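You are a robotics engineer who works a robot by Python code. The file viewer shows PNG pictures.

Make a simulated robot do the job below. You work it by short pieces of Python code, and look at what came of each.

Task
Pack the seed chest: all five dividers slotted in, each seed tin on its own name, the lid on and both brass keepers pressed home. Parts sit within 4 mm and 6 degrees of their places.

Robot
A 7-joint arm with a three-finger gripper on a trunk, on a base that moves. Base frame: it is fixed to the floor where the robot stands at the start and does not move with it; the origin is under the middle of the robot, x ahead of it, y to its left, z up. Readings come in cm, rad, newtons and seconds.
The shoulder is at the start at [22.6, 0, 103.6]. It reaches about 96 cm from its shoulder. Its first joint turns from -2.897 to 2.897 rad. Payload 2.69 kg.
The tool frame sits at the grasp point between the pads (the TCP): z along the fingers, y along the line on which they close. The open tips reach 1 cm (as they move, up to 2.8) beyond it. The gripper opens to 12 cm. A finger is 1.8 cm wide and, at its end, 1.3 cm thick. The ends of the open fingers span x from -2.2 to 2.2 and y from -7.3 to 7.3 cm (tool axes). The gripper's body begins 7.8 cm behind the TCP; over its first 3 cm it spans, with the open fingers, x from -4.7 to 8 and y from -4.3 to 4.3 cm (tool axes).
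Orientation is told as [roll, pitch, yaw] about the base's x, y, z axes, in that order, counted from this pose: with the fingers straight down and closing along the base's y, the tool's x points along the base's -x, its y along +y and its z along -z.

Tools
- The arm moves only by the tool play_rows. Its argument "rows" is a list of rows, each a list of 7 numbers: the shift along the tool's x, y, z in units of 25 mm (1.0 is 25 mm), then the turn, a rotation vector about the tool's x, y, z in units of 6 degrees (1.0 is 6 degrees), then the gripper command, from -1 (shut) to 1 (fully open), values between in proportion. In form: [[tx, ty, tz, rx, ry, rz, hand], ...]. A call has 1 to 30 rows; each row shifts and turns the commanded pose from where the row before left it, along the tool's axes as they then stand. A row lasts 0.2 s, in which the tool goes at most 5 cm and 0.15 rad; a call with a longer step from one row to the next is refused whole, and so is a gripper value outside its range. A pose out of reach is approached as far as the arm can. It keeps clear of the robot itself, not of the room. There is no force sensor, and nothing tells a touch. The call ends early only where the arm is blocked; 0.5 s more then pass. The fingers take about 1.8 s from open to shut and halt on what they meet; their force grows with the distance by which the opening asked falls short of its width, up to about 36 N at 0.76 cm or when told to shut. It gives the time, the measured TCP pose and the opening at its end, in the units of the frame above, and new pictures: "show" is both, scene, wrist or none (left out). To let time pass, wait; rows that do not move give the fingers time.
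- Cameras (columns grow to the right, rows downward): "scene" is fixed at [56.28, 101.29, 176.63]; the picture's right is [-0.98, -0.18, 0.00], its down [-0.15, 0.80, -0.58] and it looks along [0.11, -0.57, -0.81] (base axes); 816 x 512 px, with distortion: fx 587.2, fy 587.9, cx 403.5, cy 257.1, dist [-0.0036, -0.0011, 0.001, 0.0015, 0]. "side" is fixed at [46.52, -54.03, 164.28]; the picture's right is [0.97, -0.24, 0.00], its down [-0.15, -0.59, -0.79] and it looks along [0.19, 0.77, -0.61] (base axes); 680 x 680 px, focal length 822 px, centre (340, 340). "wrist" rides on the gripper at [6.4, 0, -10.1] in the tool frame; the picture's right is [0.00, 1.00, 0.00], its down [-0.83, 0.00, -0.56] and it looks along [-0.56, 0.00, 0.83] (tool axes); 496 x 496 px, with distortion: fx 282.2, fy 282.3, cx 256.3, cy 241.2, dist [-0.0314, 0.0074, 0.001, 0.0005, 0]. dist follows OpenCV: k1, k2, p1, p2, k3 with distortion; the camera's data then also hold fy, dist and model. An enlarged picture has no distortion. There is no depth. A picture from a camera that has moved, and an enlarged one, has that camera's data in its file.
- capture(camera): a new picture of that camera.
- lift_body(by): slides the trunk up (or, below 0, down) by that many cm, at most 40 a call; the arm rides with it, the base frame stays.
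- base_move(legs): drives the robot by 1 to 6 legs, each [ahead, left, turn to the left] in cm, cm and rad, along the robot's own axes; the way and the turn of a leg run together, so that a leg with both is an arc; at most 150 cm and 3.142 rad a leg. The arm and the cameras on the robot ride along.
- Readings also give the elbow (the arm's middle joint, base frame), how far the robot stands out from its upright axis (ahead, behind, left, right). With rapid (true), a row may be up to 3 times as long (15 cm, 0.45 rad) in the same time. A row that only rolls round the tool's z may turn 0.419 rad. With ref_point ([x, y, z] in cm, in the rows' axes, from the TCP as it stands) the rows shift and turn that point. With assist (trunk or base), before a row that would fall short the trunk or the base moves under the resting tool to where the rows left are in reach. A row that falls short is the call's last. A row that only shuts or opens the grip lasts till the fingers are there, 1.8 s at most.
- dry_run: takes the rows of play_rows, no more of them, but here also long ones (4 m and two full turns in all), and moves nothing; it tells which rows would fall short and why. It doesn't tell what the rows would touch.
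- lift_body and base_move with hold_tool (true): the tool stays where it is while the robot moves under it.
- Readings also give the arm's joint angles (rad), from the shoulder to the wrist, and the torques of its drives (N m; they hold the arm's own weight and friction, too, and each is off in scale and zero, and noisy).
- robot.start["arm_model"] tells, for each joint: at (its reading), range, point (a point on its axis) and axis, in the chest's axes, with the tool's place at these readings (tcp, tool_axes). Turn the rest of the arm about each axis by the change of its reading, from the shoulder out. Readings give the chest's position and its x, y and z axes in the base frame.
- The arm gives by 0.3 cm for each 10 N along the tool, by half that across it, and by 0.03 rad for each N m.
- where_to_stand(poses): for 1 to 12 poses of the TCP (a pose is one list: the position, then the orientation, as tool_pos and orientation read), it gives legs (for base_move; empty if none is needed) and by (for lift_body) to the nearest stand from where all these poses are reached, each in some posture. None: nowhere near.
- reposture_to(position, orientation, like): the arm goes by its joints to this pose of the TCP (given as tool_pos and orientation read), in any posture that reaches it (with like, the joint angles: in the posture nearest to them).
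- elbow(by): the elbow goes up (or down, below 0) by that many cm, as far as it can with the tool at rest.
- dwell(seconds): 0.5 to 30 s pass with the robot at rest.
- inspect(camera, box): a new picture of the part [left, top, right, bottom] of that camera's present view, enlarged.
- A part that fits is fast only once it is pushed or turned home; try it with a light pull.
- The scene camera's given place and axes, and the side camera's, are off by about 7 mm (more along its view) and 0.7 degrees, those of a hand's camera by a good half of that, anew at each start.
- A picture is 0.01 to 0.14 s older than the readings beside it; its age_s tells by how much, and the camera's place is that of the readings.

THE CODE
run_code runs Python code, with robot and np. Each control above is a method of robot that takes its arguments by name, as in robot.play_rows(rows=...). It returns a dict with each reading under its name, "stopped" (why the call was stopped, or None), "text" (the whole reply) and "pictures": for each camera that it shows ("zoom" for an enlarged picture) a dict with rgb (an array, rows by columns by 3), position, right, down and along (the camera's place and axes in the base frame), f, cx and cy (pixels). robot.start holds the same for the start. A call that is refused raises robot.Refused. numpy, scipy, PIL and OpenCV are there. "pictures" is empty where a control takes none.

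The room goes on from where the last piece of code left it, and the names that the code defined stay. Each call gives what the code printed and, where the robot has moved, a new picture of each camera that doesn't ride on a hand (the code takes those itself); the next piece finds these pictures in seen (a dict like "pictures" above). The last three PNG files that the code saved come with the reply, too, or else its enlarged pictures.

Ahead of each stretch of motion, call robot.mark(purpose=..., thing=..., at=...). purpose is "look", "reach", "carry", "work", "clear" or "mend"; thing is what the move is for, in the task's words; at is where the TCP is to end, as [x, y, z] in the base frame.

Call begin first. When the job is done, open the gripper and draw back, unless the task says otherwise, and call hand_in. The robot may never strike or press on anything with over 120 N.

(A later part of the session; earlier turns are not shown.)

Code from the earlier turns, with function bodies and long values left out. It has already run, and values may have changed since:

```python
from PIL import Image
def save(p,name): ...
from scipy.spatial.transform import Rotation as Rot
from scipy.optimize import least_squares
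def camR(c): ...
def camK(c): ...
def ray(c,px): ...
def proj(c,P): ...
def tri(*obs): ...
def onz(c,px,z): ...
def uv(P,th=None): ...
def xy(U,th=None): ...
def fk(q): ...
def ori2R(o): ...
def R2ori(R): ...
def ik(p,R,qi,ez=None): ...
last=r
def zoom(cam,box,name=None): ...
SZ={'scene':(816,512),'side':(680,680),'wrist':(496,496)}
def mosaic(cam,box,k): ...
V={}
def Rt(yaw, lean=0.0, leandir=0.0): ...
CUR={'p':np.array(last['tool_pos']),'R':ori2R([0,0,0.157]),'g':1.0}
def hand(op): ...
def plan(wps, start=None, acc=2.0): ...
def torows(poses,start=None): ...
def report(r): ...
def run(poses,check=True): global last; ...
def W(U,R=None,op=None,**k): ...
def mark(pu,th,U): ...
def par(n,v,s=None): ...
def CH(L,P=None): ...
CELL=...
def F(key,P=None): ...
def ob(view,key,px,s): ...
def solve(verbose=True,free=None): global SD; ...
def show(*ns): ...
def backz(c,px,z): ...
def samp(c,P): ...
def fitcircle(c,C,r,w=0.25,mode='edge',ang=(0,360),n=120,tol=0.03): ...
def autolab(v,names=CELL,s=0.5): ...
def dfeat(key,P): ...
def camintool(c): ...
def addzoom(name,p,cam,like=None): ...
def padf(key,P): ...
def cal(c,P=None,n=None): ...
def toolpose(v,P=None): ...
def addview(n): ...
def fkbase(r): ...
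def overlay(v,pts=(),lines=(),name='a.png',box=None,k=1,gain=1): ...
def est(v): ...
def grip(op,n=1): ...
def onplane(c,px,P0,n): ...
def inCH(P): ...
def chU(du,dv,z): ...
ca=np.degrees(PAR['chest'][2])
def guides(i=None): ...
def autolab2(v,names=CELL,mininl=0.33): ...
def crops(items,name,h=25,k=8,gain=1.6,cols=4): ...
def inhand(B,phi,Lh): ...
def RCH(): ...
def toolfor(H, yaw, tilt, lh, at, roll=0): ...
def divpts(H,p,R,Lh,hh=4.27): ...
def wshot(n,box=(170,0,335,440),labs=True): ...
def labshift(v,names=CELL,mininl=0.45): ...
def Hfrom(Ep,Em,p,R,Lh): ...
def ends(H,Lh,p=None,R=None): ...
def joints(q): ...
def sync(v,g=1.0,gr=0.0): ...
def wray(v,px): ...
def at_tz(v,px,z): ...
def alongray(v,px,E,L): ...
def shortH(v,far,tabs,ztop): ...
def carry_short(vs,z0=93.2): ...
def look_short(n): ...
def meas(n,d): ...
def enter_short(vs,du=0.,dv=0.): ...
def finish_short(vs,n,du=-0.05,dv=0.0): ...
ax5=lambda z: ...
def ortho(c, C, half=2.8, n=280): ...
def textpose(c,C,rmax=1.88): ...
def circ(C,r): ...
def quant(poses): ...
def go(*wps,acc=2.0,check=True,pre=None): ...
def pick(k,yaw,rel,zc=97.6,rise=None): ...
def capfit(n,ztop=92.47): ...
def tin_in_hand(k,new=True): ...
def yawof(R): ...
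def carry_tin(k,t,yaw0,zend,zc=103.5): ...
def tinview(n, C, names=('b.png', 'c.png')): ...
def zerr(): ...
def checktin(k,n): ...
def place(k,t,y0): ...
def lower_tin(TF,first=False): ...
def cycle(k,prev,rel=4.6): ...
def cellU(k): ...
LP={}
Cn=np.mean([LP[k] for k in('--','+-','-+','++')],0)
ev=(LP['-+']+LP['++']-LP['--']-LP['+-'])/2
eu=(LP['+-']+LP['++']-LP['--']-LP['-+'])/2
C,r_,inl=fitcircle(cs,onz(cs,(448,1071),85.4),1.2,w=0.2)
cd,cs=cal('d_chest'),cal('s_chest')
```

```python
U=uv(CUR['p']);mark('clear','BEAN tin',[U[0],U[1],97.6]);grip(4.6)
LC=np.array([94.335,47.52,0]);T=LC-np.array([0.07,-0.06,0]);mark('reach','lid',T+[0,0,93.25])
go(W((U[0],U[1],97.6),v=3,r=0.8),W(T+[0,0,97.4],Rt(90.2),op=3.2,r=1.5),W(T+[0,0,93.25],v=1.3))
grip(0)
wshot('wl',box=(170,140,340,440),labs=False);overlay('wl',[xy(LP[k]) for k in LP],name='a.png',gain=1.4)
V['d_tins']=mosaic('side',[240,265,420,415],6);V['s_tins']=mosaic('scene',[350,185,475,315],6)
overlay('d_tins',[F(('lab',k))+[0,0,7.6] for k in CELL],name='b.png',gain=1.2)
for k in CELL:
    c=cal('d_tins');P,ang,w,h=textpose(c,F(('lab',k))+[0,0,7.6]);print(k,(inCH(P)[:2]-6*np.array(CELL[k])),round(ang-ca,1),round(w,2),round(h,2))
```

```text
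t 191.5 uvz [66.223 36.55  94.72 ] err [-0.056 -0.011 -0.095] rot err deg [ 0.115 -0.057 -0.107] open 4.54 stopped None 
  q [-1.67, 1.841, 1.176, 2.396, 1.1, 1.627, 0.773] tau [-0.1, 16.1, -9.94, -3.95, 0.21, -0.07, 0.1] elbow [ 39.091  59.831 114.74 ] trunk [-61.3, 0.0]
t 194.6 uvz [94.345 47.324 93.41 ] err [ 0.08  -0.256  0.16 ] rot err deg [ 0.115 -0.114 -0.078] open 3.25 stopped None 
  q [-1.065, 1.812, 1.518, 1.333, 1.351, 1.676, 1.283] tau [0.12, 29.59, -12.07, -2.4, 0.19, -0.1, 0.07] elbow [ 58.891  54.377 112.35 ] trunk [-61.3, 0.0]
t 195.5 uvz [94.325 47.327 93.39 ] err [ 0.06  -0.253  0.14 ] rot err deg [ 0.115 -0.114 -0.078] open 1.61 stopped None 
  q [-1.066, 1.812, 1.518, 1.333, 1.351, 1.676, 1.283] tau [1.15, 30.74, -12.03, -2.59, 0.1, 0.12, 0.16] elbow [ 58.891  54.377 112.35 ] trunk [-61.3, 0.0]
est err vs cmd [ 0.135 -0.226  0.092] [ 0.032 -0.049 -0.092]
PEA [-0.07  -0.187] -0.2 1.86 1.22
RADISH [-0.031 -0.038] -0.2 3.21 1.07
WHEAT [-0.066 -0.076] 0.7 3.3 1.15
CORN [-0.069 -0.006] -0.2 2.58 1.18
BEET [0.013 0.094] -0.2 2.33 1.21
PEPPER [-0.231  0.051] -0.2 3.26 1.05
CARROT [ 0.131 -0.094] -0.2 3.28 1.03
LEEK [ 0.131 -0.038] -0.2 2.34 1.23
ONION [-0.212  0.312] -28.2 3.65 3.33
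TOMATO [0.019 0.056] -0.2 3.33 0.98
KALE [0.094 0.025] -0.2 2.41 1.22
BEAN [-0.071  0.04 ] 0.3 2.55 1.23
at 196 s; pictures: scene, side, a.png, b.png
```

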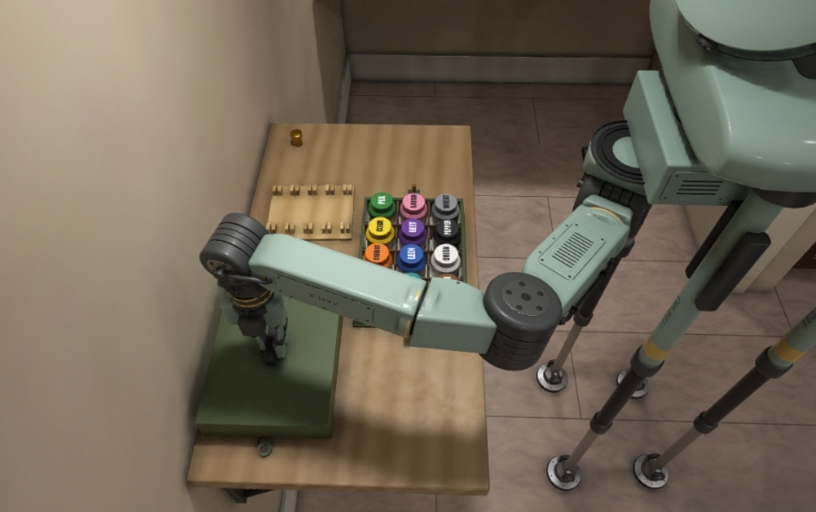

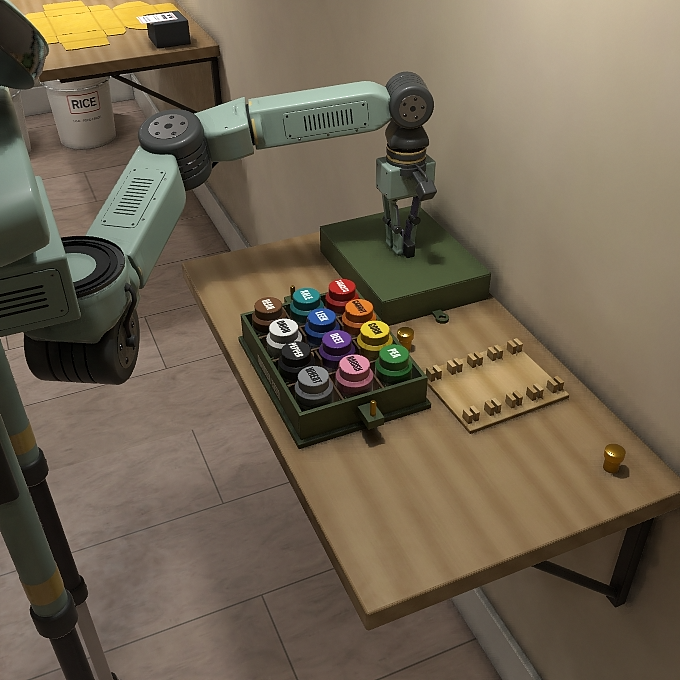

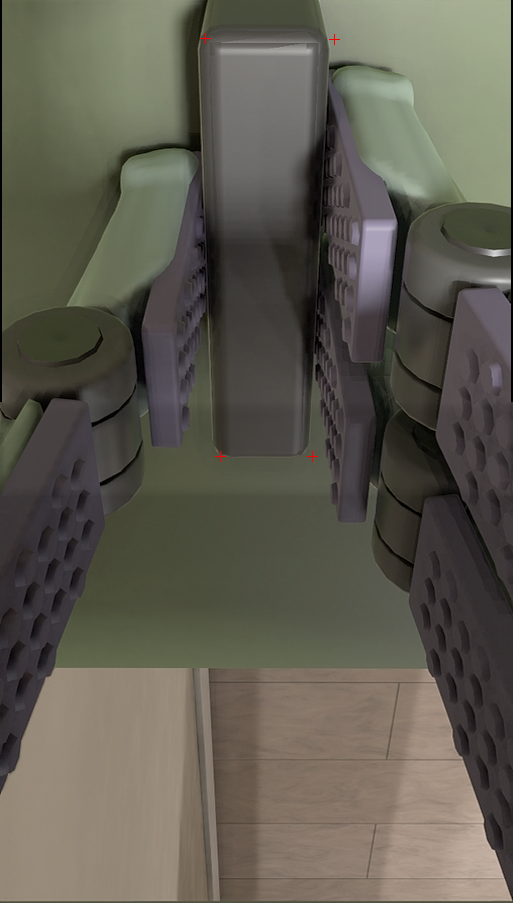

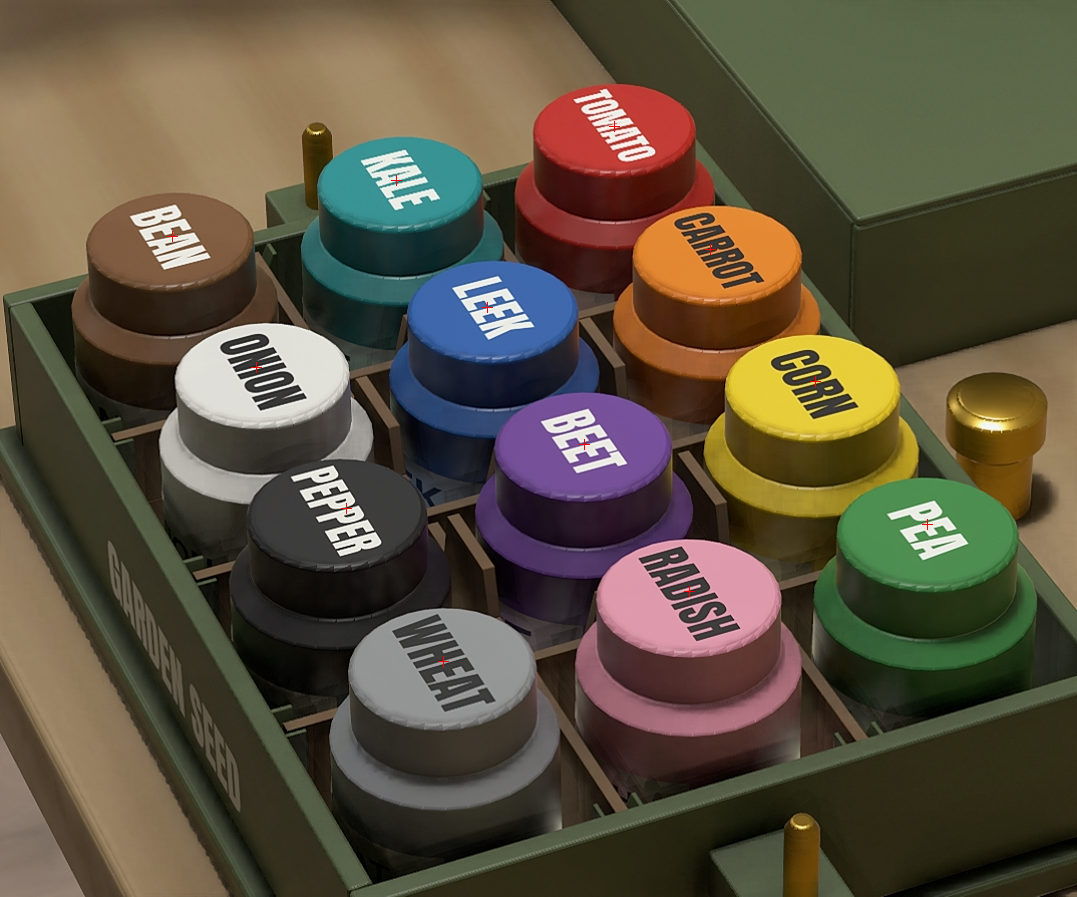

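```python
p,R=toolpose('wl');HL=(np.array([-0.17,0.0,3.24]),np.array([[-1.,0,0],[0,1,0],[0,0,-1]]))
def lidpose(du,dv,zb,yaw=0,tilt=0,roll=0): return toolfor(HL,90+yaw,tilt,(0,-5.24),(du,dv,zb),roll)
A0=lidpose(-0.05,0.03,6.25);U=uv(CUR['p']);print(uv(A0['p']))
robot.mark(purpose='carry',thing='lid',at=[float(x) for x in lidpose(0,0,3.0)['p']])
go(W((U[0]-0.1,U[1],96),v=2.2,r=0),W((U[0]-0.4,U[1],103.2),v=3.2,r=1.0),dict(p=np.array([*A0['p'][:2],103.2]),R=A0['R'],v=3.5,r=0.8),dict(A0,v=1.0))
def lidpts():
    o=CUR['p']+CUR['R']@HL[0];Rd=CUR['R']@HL[1]
    return {k:o+Rd@[sv*12.975,-su*10.0,0] for k,su,sv in(('--',-1,-1),('+-',1,-1),('-+',-1,1),('++',1,1))},[o+Rd@[s*15,0,-4.67] for s in(-1,1)]
def look_lid(n):
    V['d_'+n]=mosaic('side',[230,240,440,435],6);V['s_'+n]=mosaic('scene',[340,175,480,340],6)
    K,E=lidpts()
    crops([('d_'+n,K[k]) for k in K]+[('s_'+n,K[k]) for k in K],'a.png',h=22,k=7)
    crops([('d_'+n,E[0]),('s_'+n,E[1])],'b.png',h=70,k=4);overlay('d_'+n,name='c.png',gain=1.3,k=0.7)
look_lid('l1')
```

```text
[ 72.364  27.293 100.61 ]
t 199.3 uvz [ 72.418  27.206 100.47 ] err [ 0.054 -0.086 -0.14 ] rot err deg [ 0.115 -0.114 -0.092] open 1.61 stopped None 
  q [-1.295, 1.958, 1.129, 2.196, 1.002, 1.672, 0.552] tau [0.31, 17.15, -11.03, -5.09, 0.18, -0.01, 0.14] elbow [ 51.22   55.612 118.73 ] trunk [-61.3, 0.0]
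at 199 s; pictures: scene, side, a.png, b.png, c.png
```

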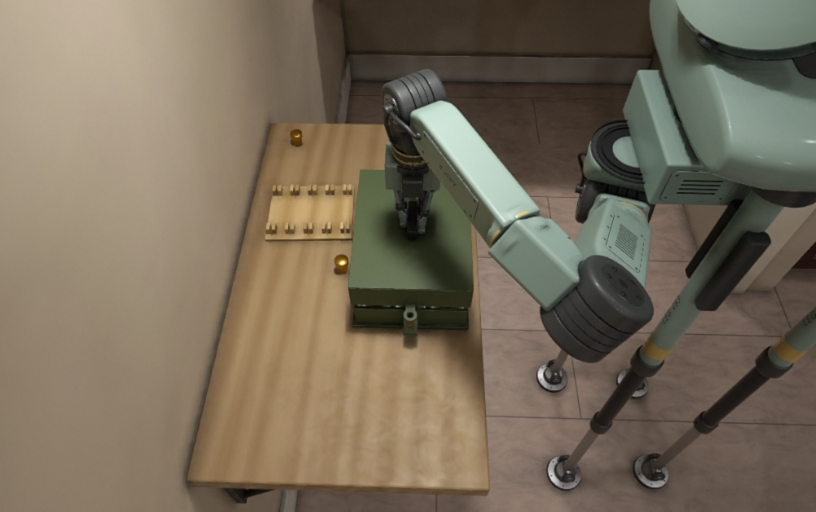

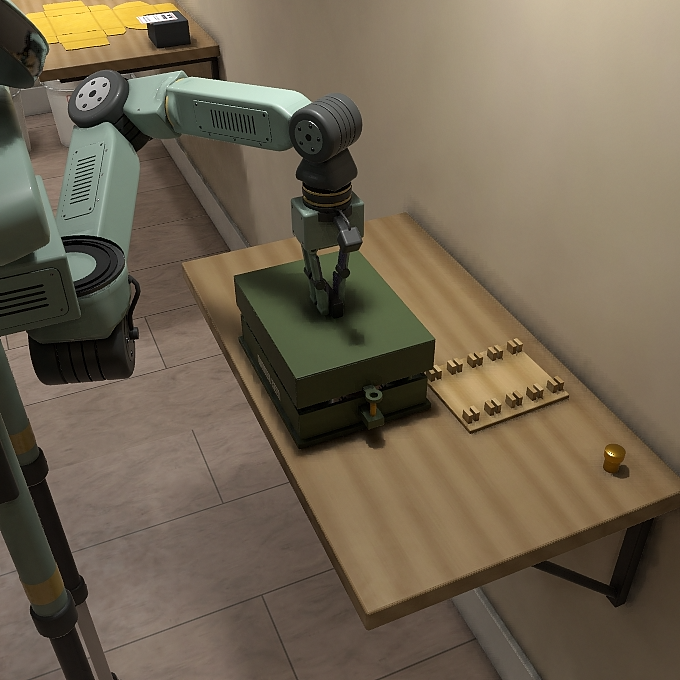

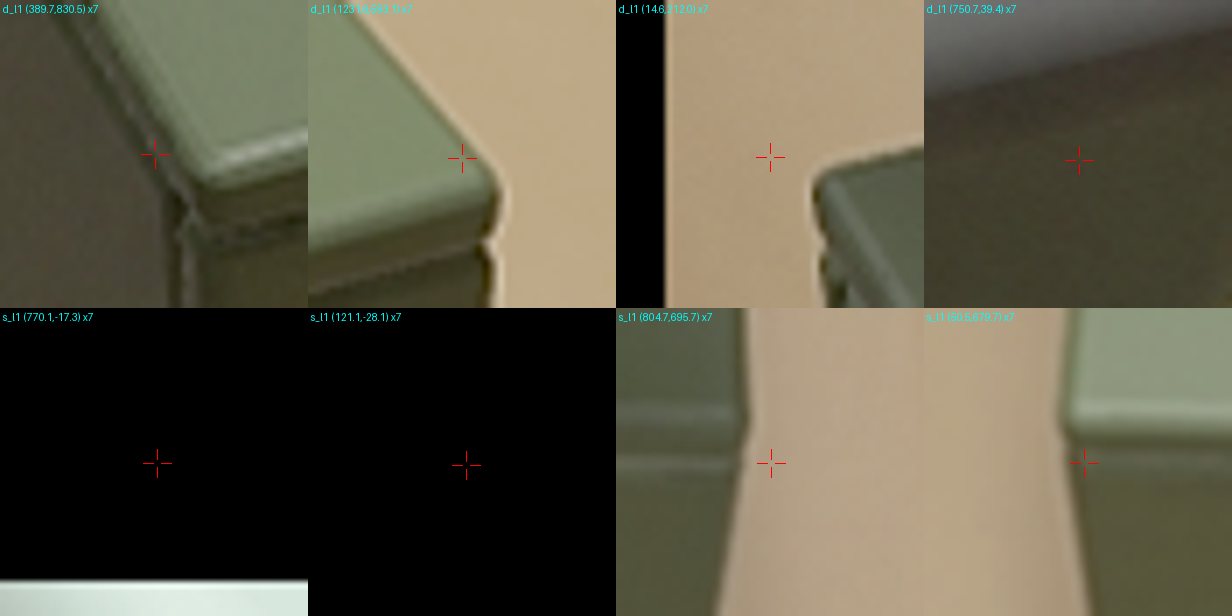

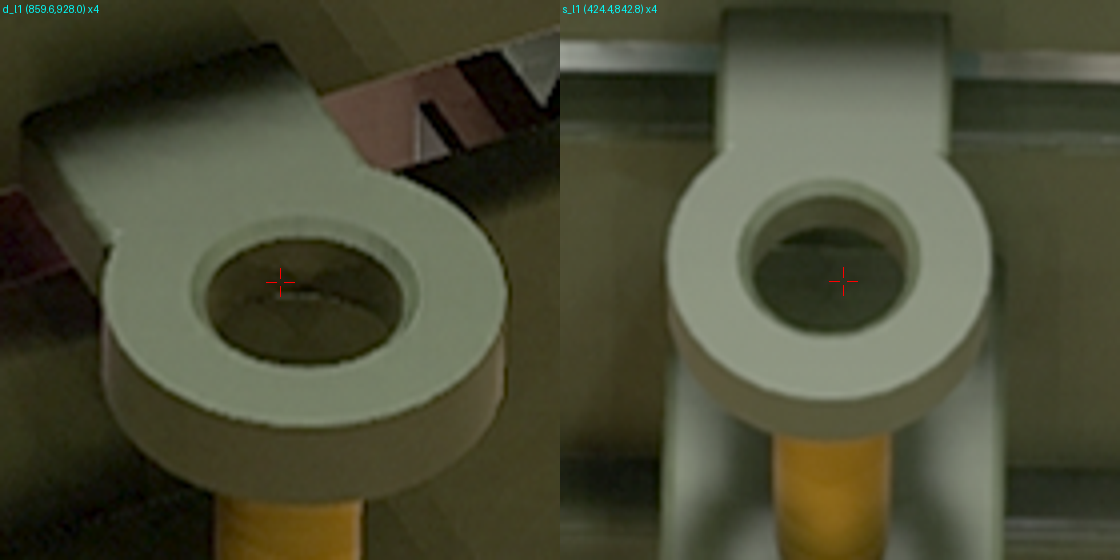

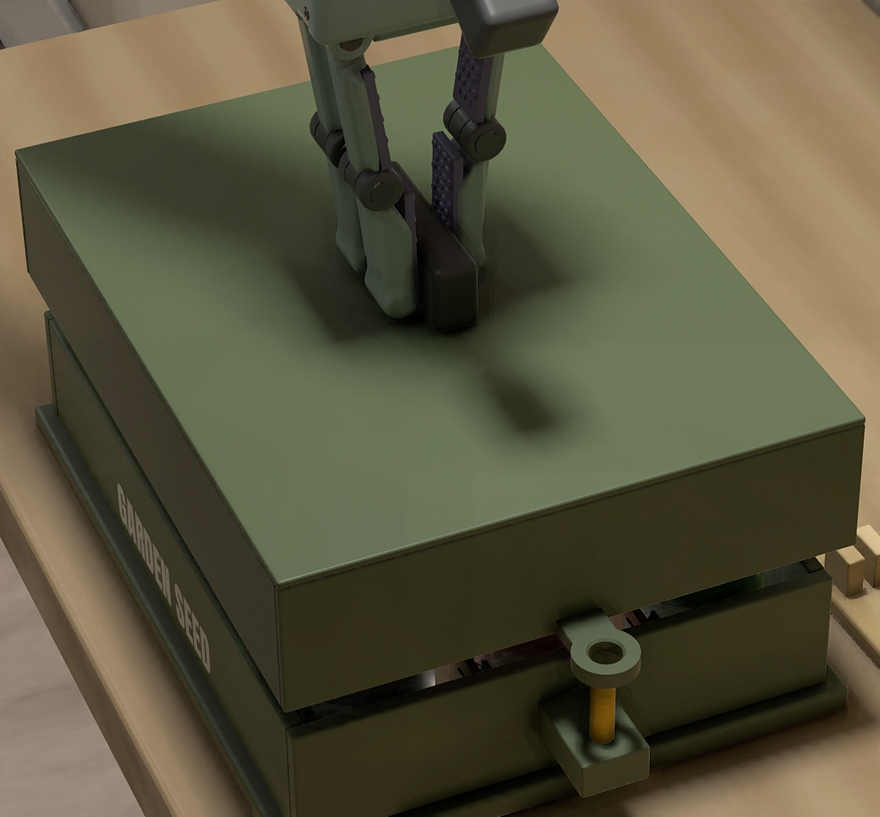

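```python
K,E=lidpts()
obs=[('d_l1',E[0],(6.25,2.5)),('s_l1',E[1],(-3.25,-6)),('d_l1',K['--'],(6,4.5)),('d_l1',K['+-'],(6,3.5)),('d_l1',K['-+'],(6,3)),('s_l1',K['-+'],(-3,-5)),('s_l1',K['++'],(-3,-5.5))]
def fitrigid(obs,c0):
    def f(x):
        Rr=Rot.from_rotvec(xy(x[3:])).as_matrix();return np.concatenate([proj(cal(v),c0+xy(x[:3])+Rr@(P-c0))[0]-proj(cal(v),P)[0]-d for v,P,d in obs]+[x[3:]/0.01])
    o=least_squares(f,np.zeros(6));print('shift',o.x[:3],'rot deg',np.degrees(o.x[3:]),'res',np.abs(o.fun).max().round(2));return o.x
x=fitrigid(obs,(E[0]+E[1])/2)
du,dv=-x[0],-x[1]-0.02
go(dict(lidpose(du,dv,5.85),v=0.3,r=0),dict(lidpose(du,dv,4.0),v=0.5),acc=1.0)
look_lid('l2')
```

```text
shift [ 0.084 -0.168  0.002] rot deg [-0.007 -0.073 -0.038] res 1.12
t 201.1 uvz [72.472 27.421 98.41 ] err [0.142 0.01  0.05 ] rot err deg [ 0.115 -0.114 -0.092] open 1.61 stopped None 
  q [-1.299, 1.934, 1.173, 2.232, 1.045, 1.639, 0.543] tau [0.21, 17.4, -11.49, -4.57, 0.04, 0.0, 0.13] elbow [ 50.896  56.443 117.46 ] trunk [-61.3, 0.0]
at 201 s; pictures: scene, side, a.png, b.png, c.png
```

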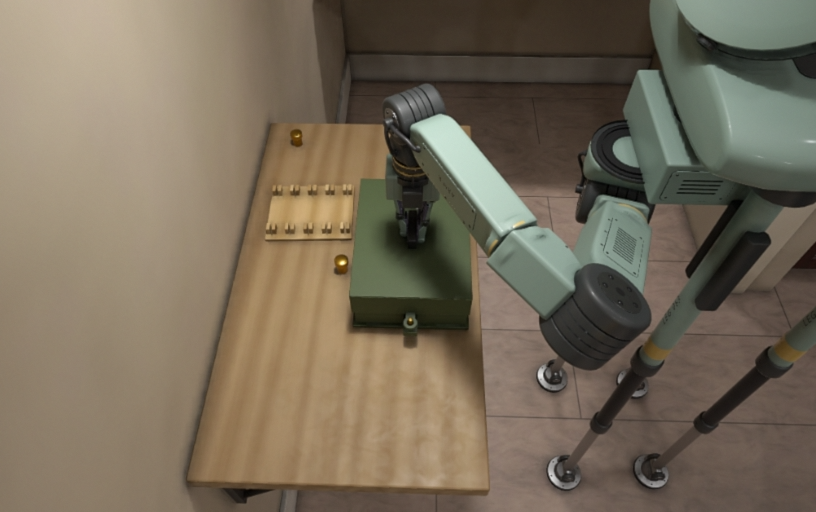

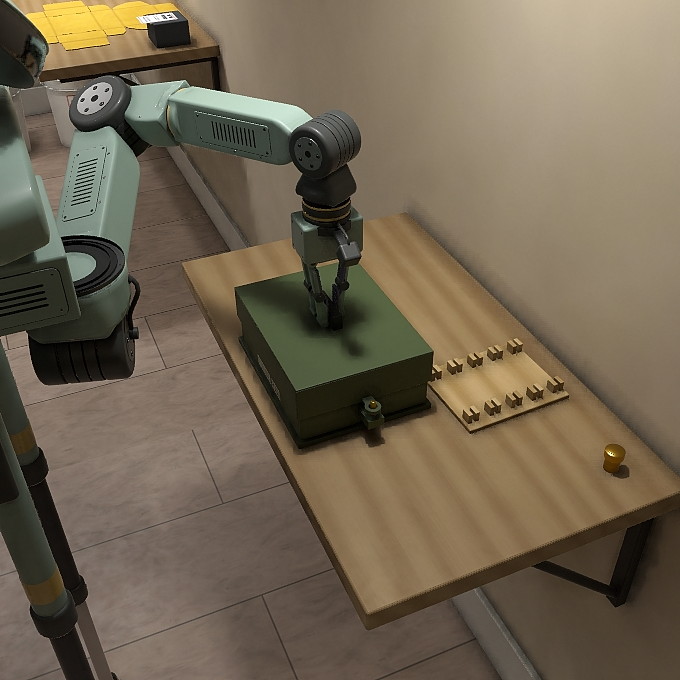

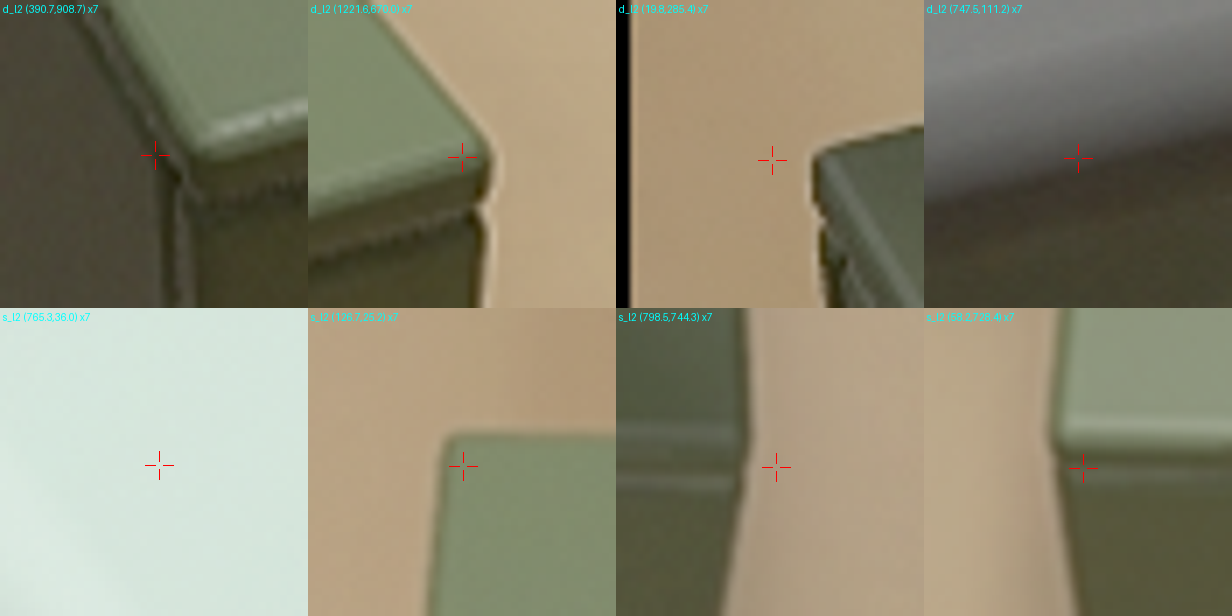

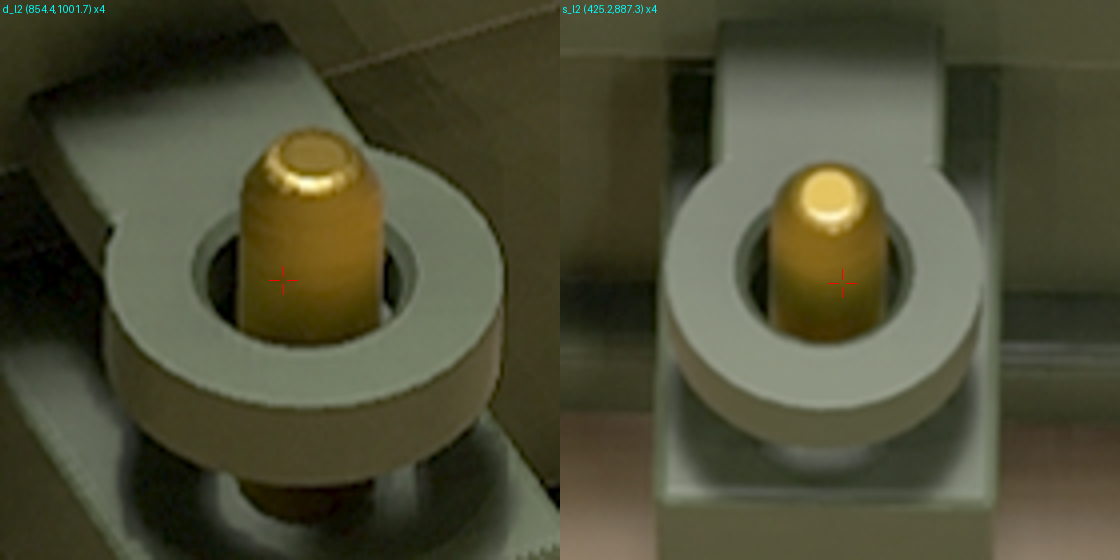

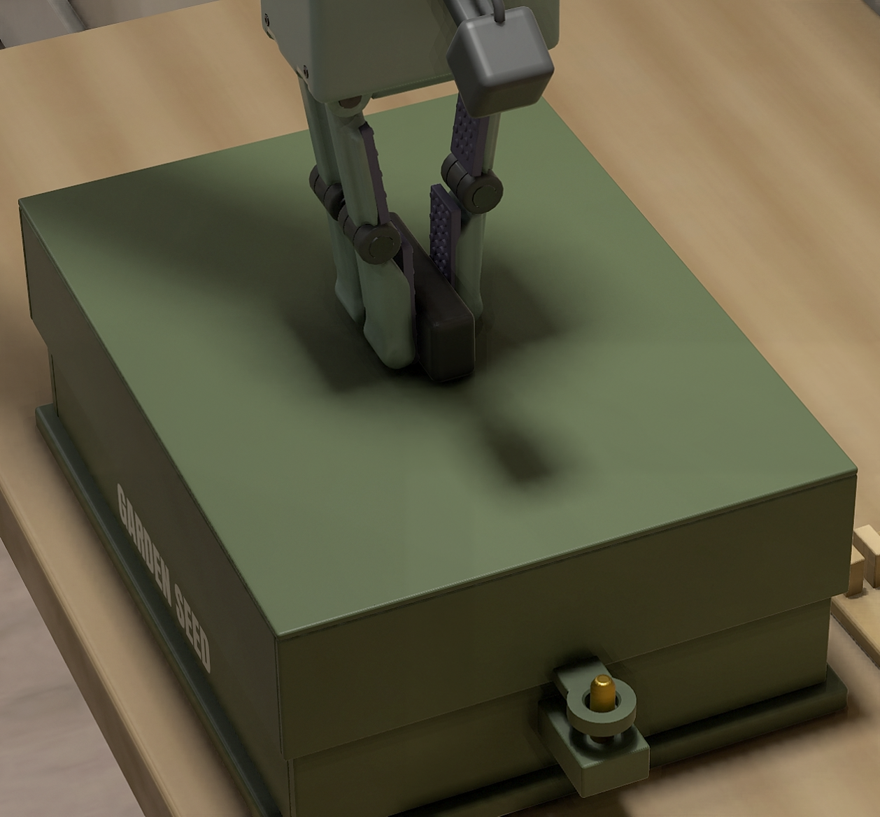

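```python
robot.mark(purpose='work',thing='lid',at=[float(x) for x in lidpose(du,dv,3.0)['p']])
go(dict(lidpose(du,dv,2.45),v=0.55),acc=1.0)
V['d_l3']=mosaic('side',[230,240,440,435],6);V['s_l3']=mosaic('scene',[340,175,480,340],6)
def lidcheck(n,zb=3.0):
    K={k:CH([su*10,sv*12.975,zb+5.24]) for k,su,sv in(('--',-1,-1),('+-',1,-1),('-+',-1,1),('++',1,1))};E=[CH([0,s*15,zb+0.57]) for s in(-1,1)]
    crops([('d_'+n,K[k]) for k in K]+[('s_'+n,K[k]) for k in K],'a.png',h=22,k=7)
    crops([('d_'+n,E[0]),('s_'+n,E[1])],'b.png',h=100,k=3);return K,E
K,E=lidcheck('l3')
```

```text
t 202.1 uvz [72.434 27.376 97.55 ] err [ 0.105 -0.035  0.74 ] rot err deg [ 0.115 -0.114 -0.092] open 1.61 stopped None 
  q [-1.293, 1.925, 1.196, 2.243, 1.065, 1.625, 0.538] tau [0.33, 14.63, -6.59, -2.75, 0.12, -0.28, 0.05] elbow [ 51.531  56.423 117.35 ] trunk [-61.3, 0.0]
at 202 s; pictures: scene, side, a.png, b.png
```

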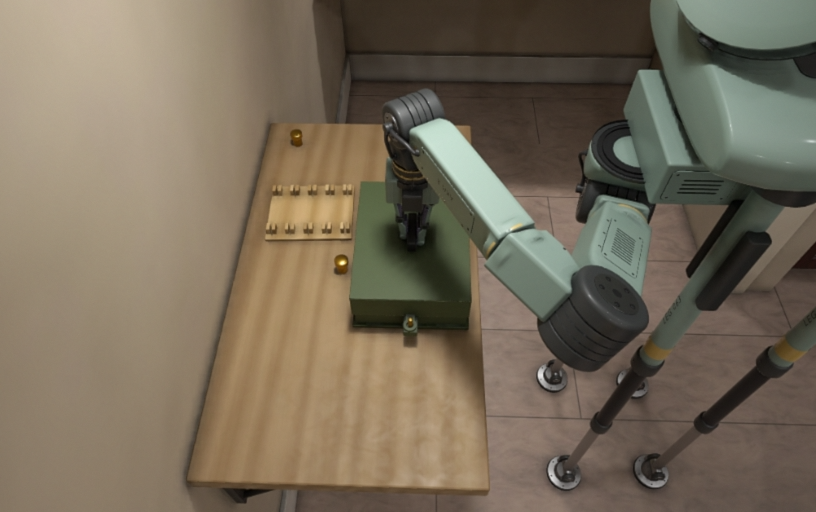

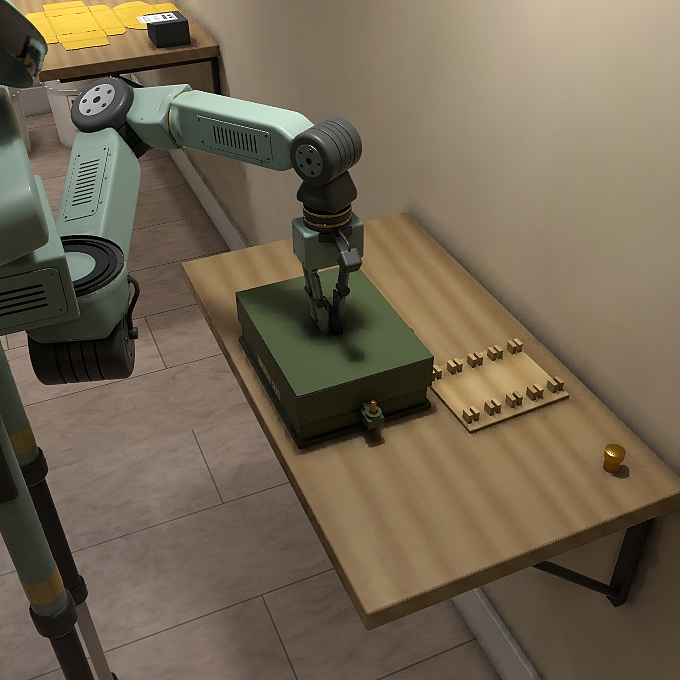

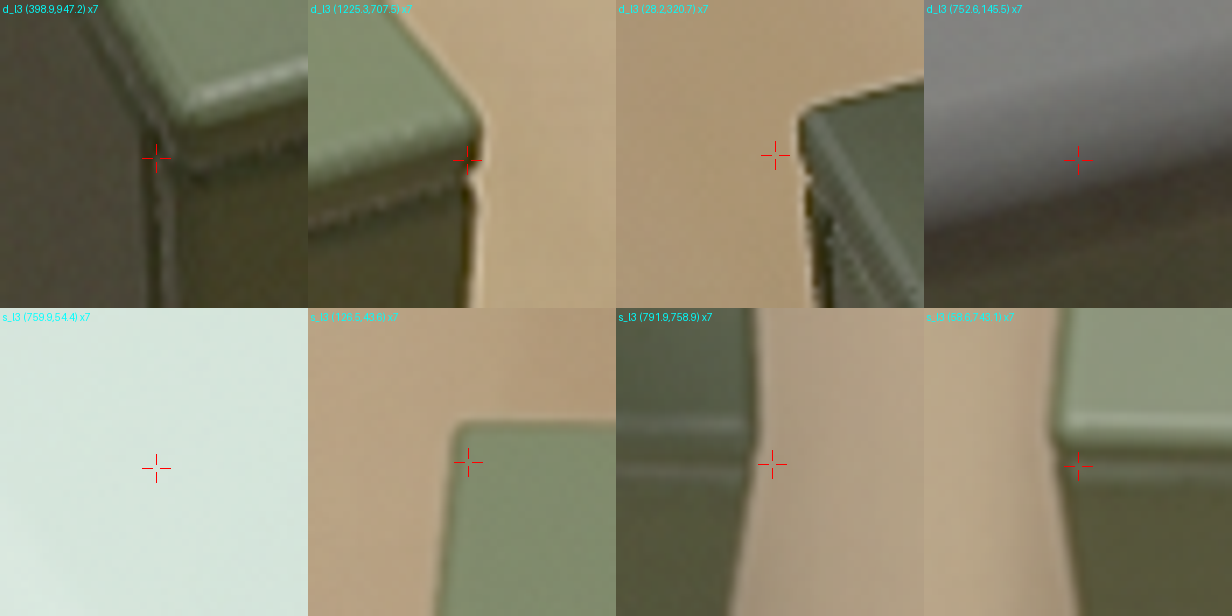

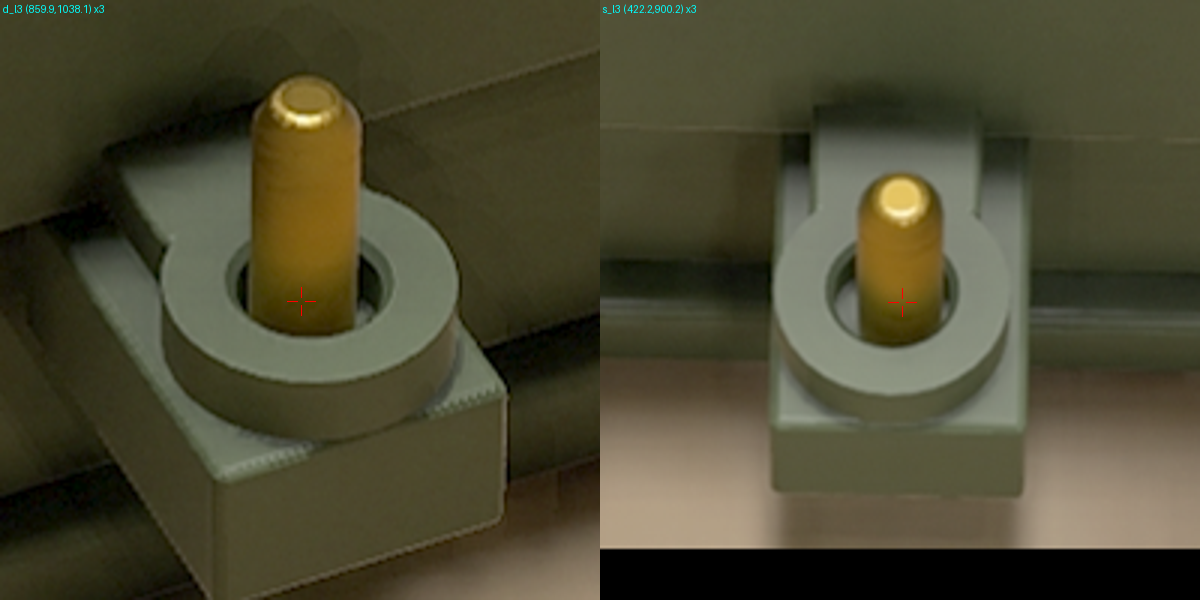

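```python
obs=[('d_l3',E[0],(3,-5.3)),('s_l3',E[1],(-3.5,-3.5)),('d_l3',K['--'],(3,-4.5)),('d_l3',K['+-'],(2.5,-5)),('d_l3',K['-+'],(3.3,-6)),('s_l3',K['-+'],(-2.3,-4.3)),('s_l3',K['++'],(-3.3,-4)),('s_l3',K['+-'],(-1.8,-5.7))]
xl=fitrigid(obs,(E[0]+E[1])/2)
KP={'k1':np.array([85.482,28.355,0]),'k2':np.array([98.617,-5.231,0])};ims=[]
def keep_lines(C,zt=88.2): return [circ(C+[0,0,zt],1.0),circ(C+[0,0,zt-0.2],1.28),circ(C+[0,0,zt-1.15],1.28),circ(C+[0,0,zt-3.33],1.03)]
for k in KP:
    for v in('d_all','s_rack'):
        C=xy(KP[k]);x,y=proj(cal(v),C+[0,0,86.7])[0].astype(int);overlay(v,[],keep_lines(C),name='t.png',box=(x-70,y-85,x+70,y+85),k=3,gain=1.3);ims.append(np.array(Image.open('t.png')))
import os;os.remove('t.png');save(np.vstack([np.hstack(ims[:2]),np.hstack(ims[2:])]),'a.png')
```

```text
shift [ 0.074 -0.028  0.162] rot deg [ 0.039 -0.067 -0.062] res 1.11
at 202 s; pictures: a.png
```

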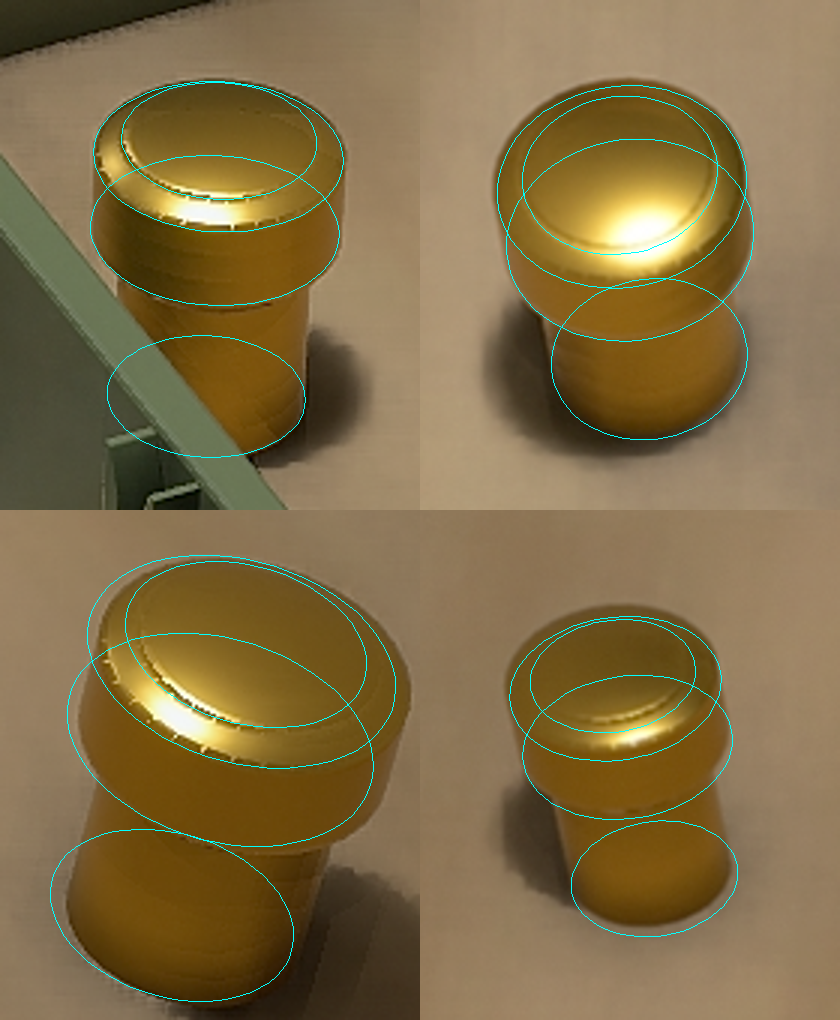

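```python
KT={}
for k,(a,b) in {'k1':((2,0),(0,-5)),'k2':((14,3),(-2,-11))}.items():
    C=xy(KP[k])+[0,0,88.2];P,e=tri((cal('d_all'),proj(cal('d_all'),C)[0]+np.array(a)/3),(cal('s_rack'),proj(cal('s_rack'),C)[0]+np.array(b)/3));KT[k]=uv(P);print(k,uv(P),e)
U=uv(CUR['p']);mark('clear','lid',[U[0],U[1],100.8])
go(W(U+[0,0,0.6],v=1.0),acc=0.5,check=False) if False else None
BK=np.array([0.08,-0.06,0]);T=np.array([*KT['k1'][:2],0])-BK;ZK=89.55
grip(3.4);mark('reach','first brass keeper',T+[0,0,ZK])
go(W((U[0],U[1],100.9),v=3,r=0.6),W(T+[0,0,100.4],Rt(0),op=4.0,r=1.0),W(T+[0,0,93.5],v=3,r=0),W(T+[0,0,ZK],v=1.3))
V['wk1']=mosaic('wrist',[175,140,340,305],3);addview('wk1');est('wk1')
overlay('wk1',[xy(KT['k1'])],keep_lines(xy([*KT['k1'][:2],0]),KT['k1'][2]),name='a.png',gain=1.4)
zoom('scene',[275,190,411,275],'b.png')
```

```text
k1 [85.483 28.313 88.229] 0.0005327550467936768
k2 [98.65  -5.355 88.264] 0.0012783123548433088
t 202.9 uvz [72.355 27.257 97.15 ] err [ 0.025 -0.154  0.34 ] rot err deg [ 0.001 -0.172 -0.092] open 3.4 stopped None 
  q [-1.293, 1.922, 1.197, 2.248, 1.068, 1.621, 0.534] tau [0.57, 16.43, -6.97, -2.57, -0.02, -0.06, 0.16] elbow [ 51.332  56.637 117.21 ] trunk [-61.3, 0.0]
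t 207.4 uvz [85.341 28.318 89.66 ] err [-0.062 -0.054  0.11 ] rot err deg [ 0.057 -0.057 -0.062] open 3.96 stopped None 
  q [-1.04, 1.752, 1.45, 1.909, 1.361, 1.623, 2.257] tau [0.49, 22.67, -12.38, -1.3, 0.2, -0.09, 0.09] elbow [ 59.968  53.822 110.67 ] trunk [-61.3, 0.0]
est err vs cmd [ 0.01  -0.075  0.136] [ 0.061 -0.106 -0.063]
at 207 s; pictures: scene, side, a.png, b.png
```

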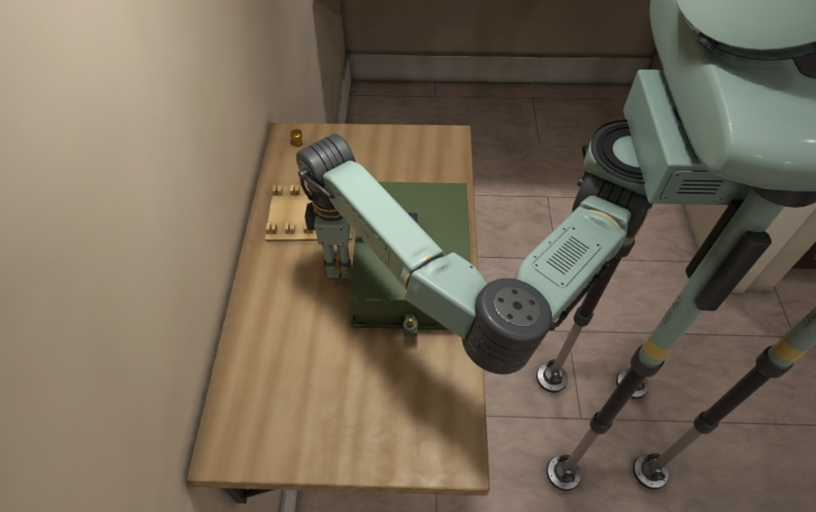

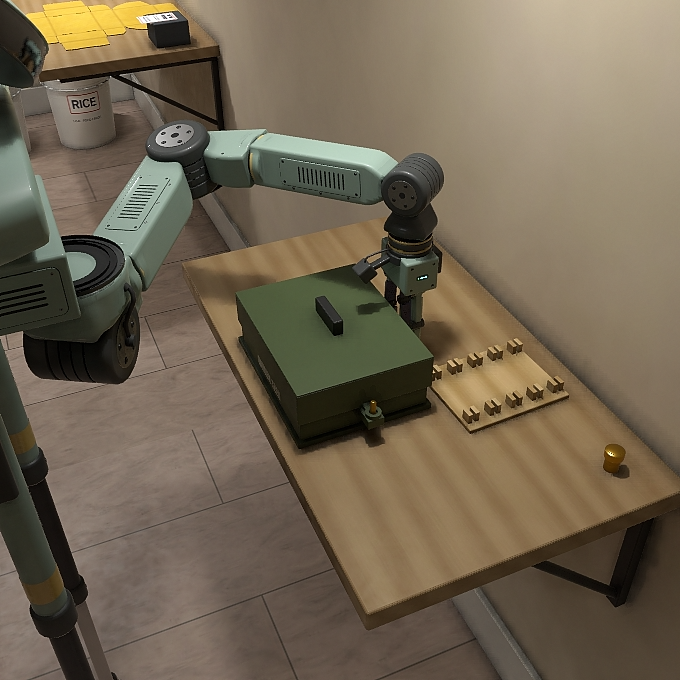

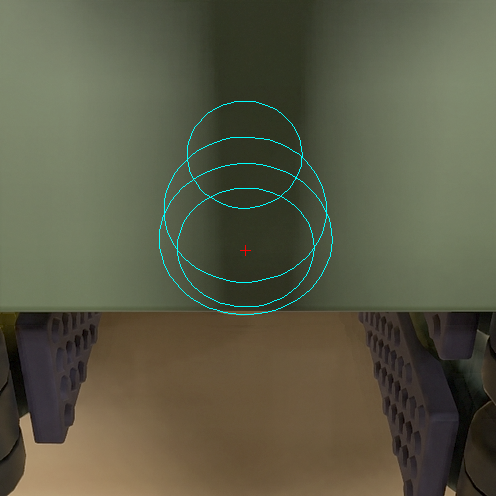

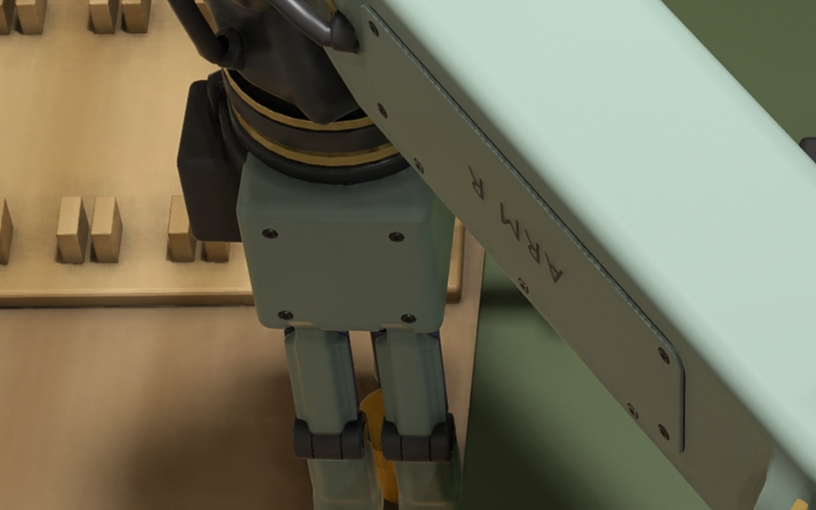

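```python
grip(0)
assert 2.2<last['opening']<2.7
U=uv(CUR['p']);PL=chU(0,15,0);T=PL-np.array([0.08,-0.03,0])
mark('carry','first brass keeper',T+[0,0,94.4])
go(W((U[0],U[1],92),v=2.5,r=0),W((U[0],U[1],100.6),v=3.8,r=1.0),W(T+[0,0,100.6],Rt(70),r=0.8),W(T+[0,0,97.4],v=1.0))
def look_keeper(n,s):
    cam='scene' if s>0 else 'side';q=proj(cal(dict(robot.start['pictures'][cam],cam=cam)),CH([0,15*s,7]))[0];W_,H_=SZ[cam]
    addzoom('f'+n,zoom(cam,[q[0]-W_/12,q[1]-H_/12,q[0]+W_/12,q[1]+H_/12]),cam)
    V['w'+n]=mosaic('wrist',[195,110,320,290],5);addview('w'+n);est('w'+n)
look_keeper('k2',1)
p,R=toolpose('wk2');Ck=p+R@[-0.07,0,1.44]
def keep_lines2(Ct,R=np.diag([1.,1,-1])):
    d=R[:,2];return [circ(Ct,1.0),circ(Ct+0.2*d,1.3),circ(Ct+1.17*d,1.3),circ(Ct+3.36*d,1.03)]
def pin_lines(s): return [circ(CH([0,15*s,5.57]),0.22),circ(CH([0,15*s,5.2]),0.4),circ(CH([0.074,15*s-0.028,3.735]),1.145)]
overlay('wk2',[],keep_lines2(Ck,R)+pin_lines(1),name='a.png',gain=1.5);overlay('fk2',[],keep_lines2(Ck,R)+pin_lines(1),name='b.png',gain=1.4,k=2,box=(230,60,590,460))
```

```text
t 208.3 uvz [85.341 28.318 89.65 ] err [-0.062 -0.054  0.1  ] rot err deg [ 0.057 -0.057 -0.062] open 2.45 stopped None 
  q [-1.038, 1.752, 1.45, 1.909, 1.361, 1.621, 2.257] tau [0.29, 23.02, -12.84, -2.18, 0.14, 0.01, 0.13] elbow [ 59.968  53.822 110.67 ] trunk [-61.3, 0.0]
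t 212.0 uvz [72.343 42.334 97.56 ] err [ 0.066 -0.129  0.16 ] rot err deg [-0.22  -0.103 -0.103] open 2.45 stopped None 
  q [-1.637, 1.927, 1.255, 2.126, 1.103, 1.632, 1.361] tau [0.61, 19.03, -10.96, -4.07, 0.18, -0.01, 0.15] elbow [ 40.542  58.954 117.17 ] trunk [-61.3, 0.0]
est err vs cmd [ 0.074 -0.131  0.089] [-0.097 -0.228 -0.149]
at 212 s; pictures: scene, side, a.png, b.png
```

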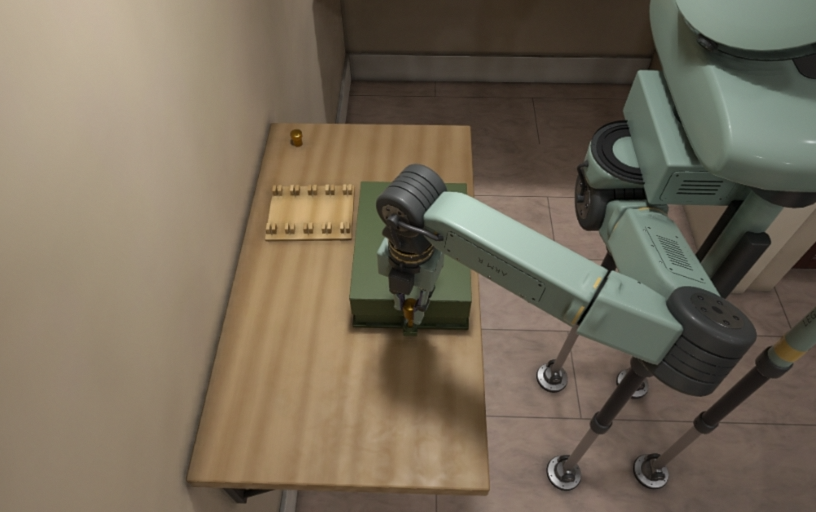

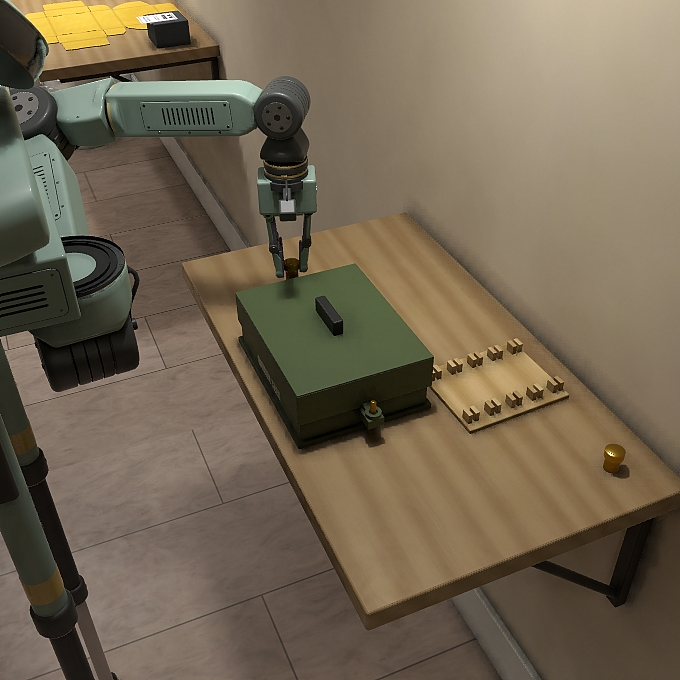

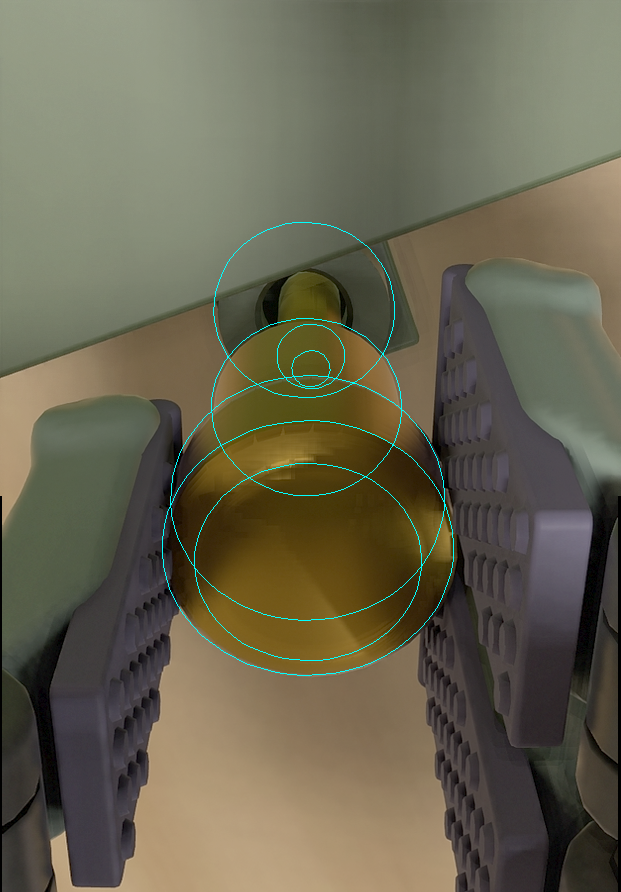

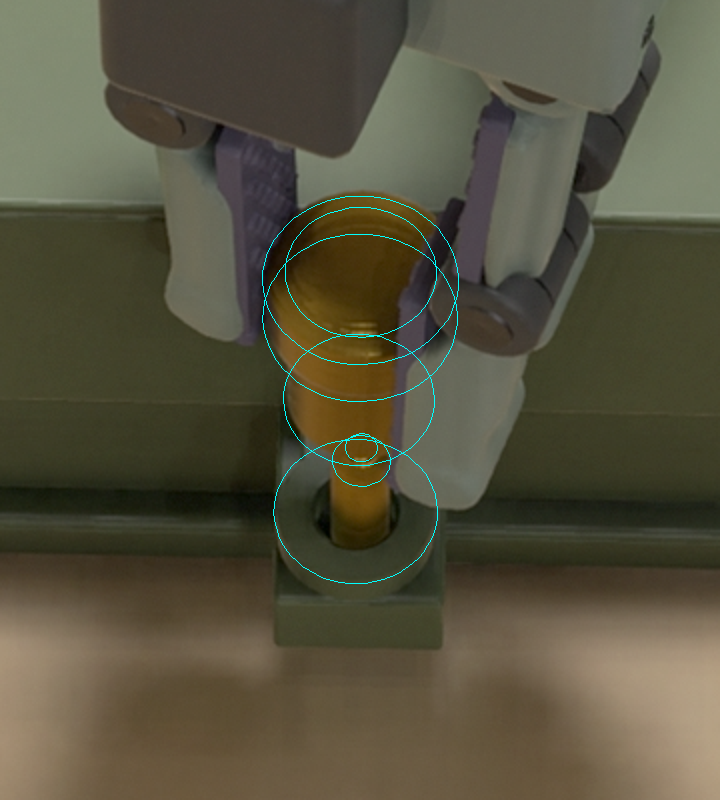

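```python
print(inCH(Ck+3.36*R[:,2]))
T1=T+[-0.03,0.05,0];mark('work','first brass keeper',T1+[0,0,94.4])
go(W(T1+[0,0,96.8],v=0.4,r=0),W(T1+[0,0,95.35],v=0.45),acc=1.0)
look_keeper('k3',1);p,R=toolpose('wk3');Ck=p+R@[-0.07,0,1.44];print(inCH(Ck+3.36*R[:,2]))
overlay('wk3',[],keep_lines2(Ck,R)+pin_lines(1),name='a.png',gain=1.5);overlay('fk3',[],keep_lines2(Ck,R)+pin_lines(1),name='b.png',gain=1.4,k=2,box=(230,60,590,460))
```

```text
[ 0.037 14.957  6.809]
t 213.5 uvz [72.268 42.437 95.41 ] err [ 0.021 -0.076  0.06 ] rot err deg [-0.133 -0.196 -0.218] open 2.45 stopped None 
  q [-1.637, 1.904, 1.293, 2.152, 1.143, 1.604, 1.354] tau [-0.11, 18.6, -11.21, -3.58, 0.21, -0.12, 0.17] elbow [ 40.347  59.258 116.11 ] trunk [-61.3, 0.0]
est err vs cmd [ 0.037 -0.112  0.113] [-0.119 -0.215 -0.223]
[-0.031 15.023  4.783]
at 213 s; pictures: scene, side, a.png, b.png
```

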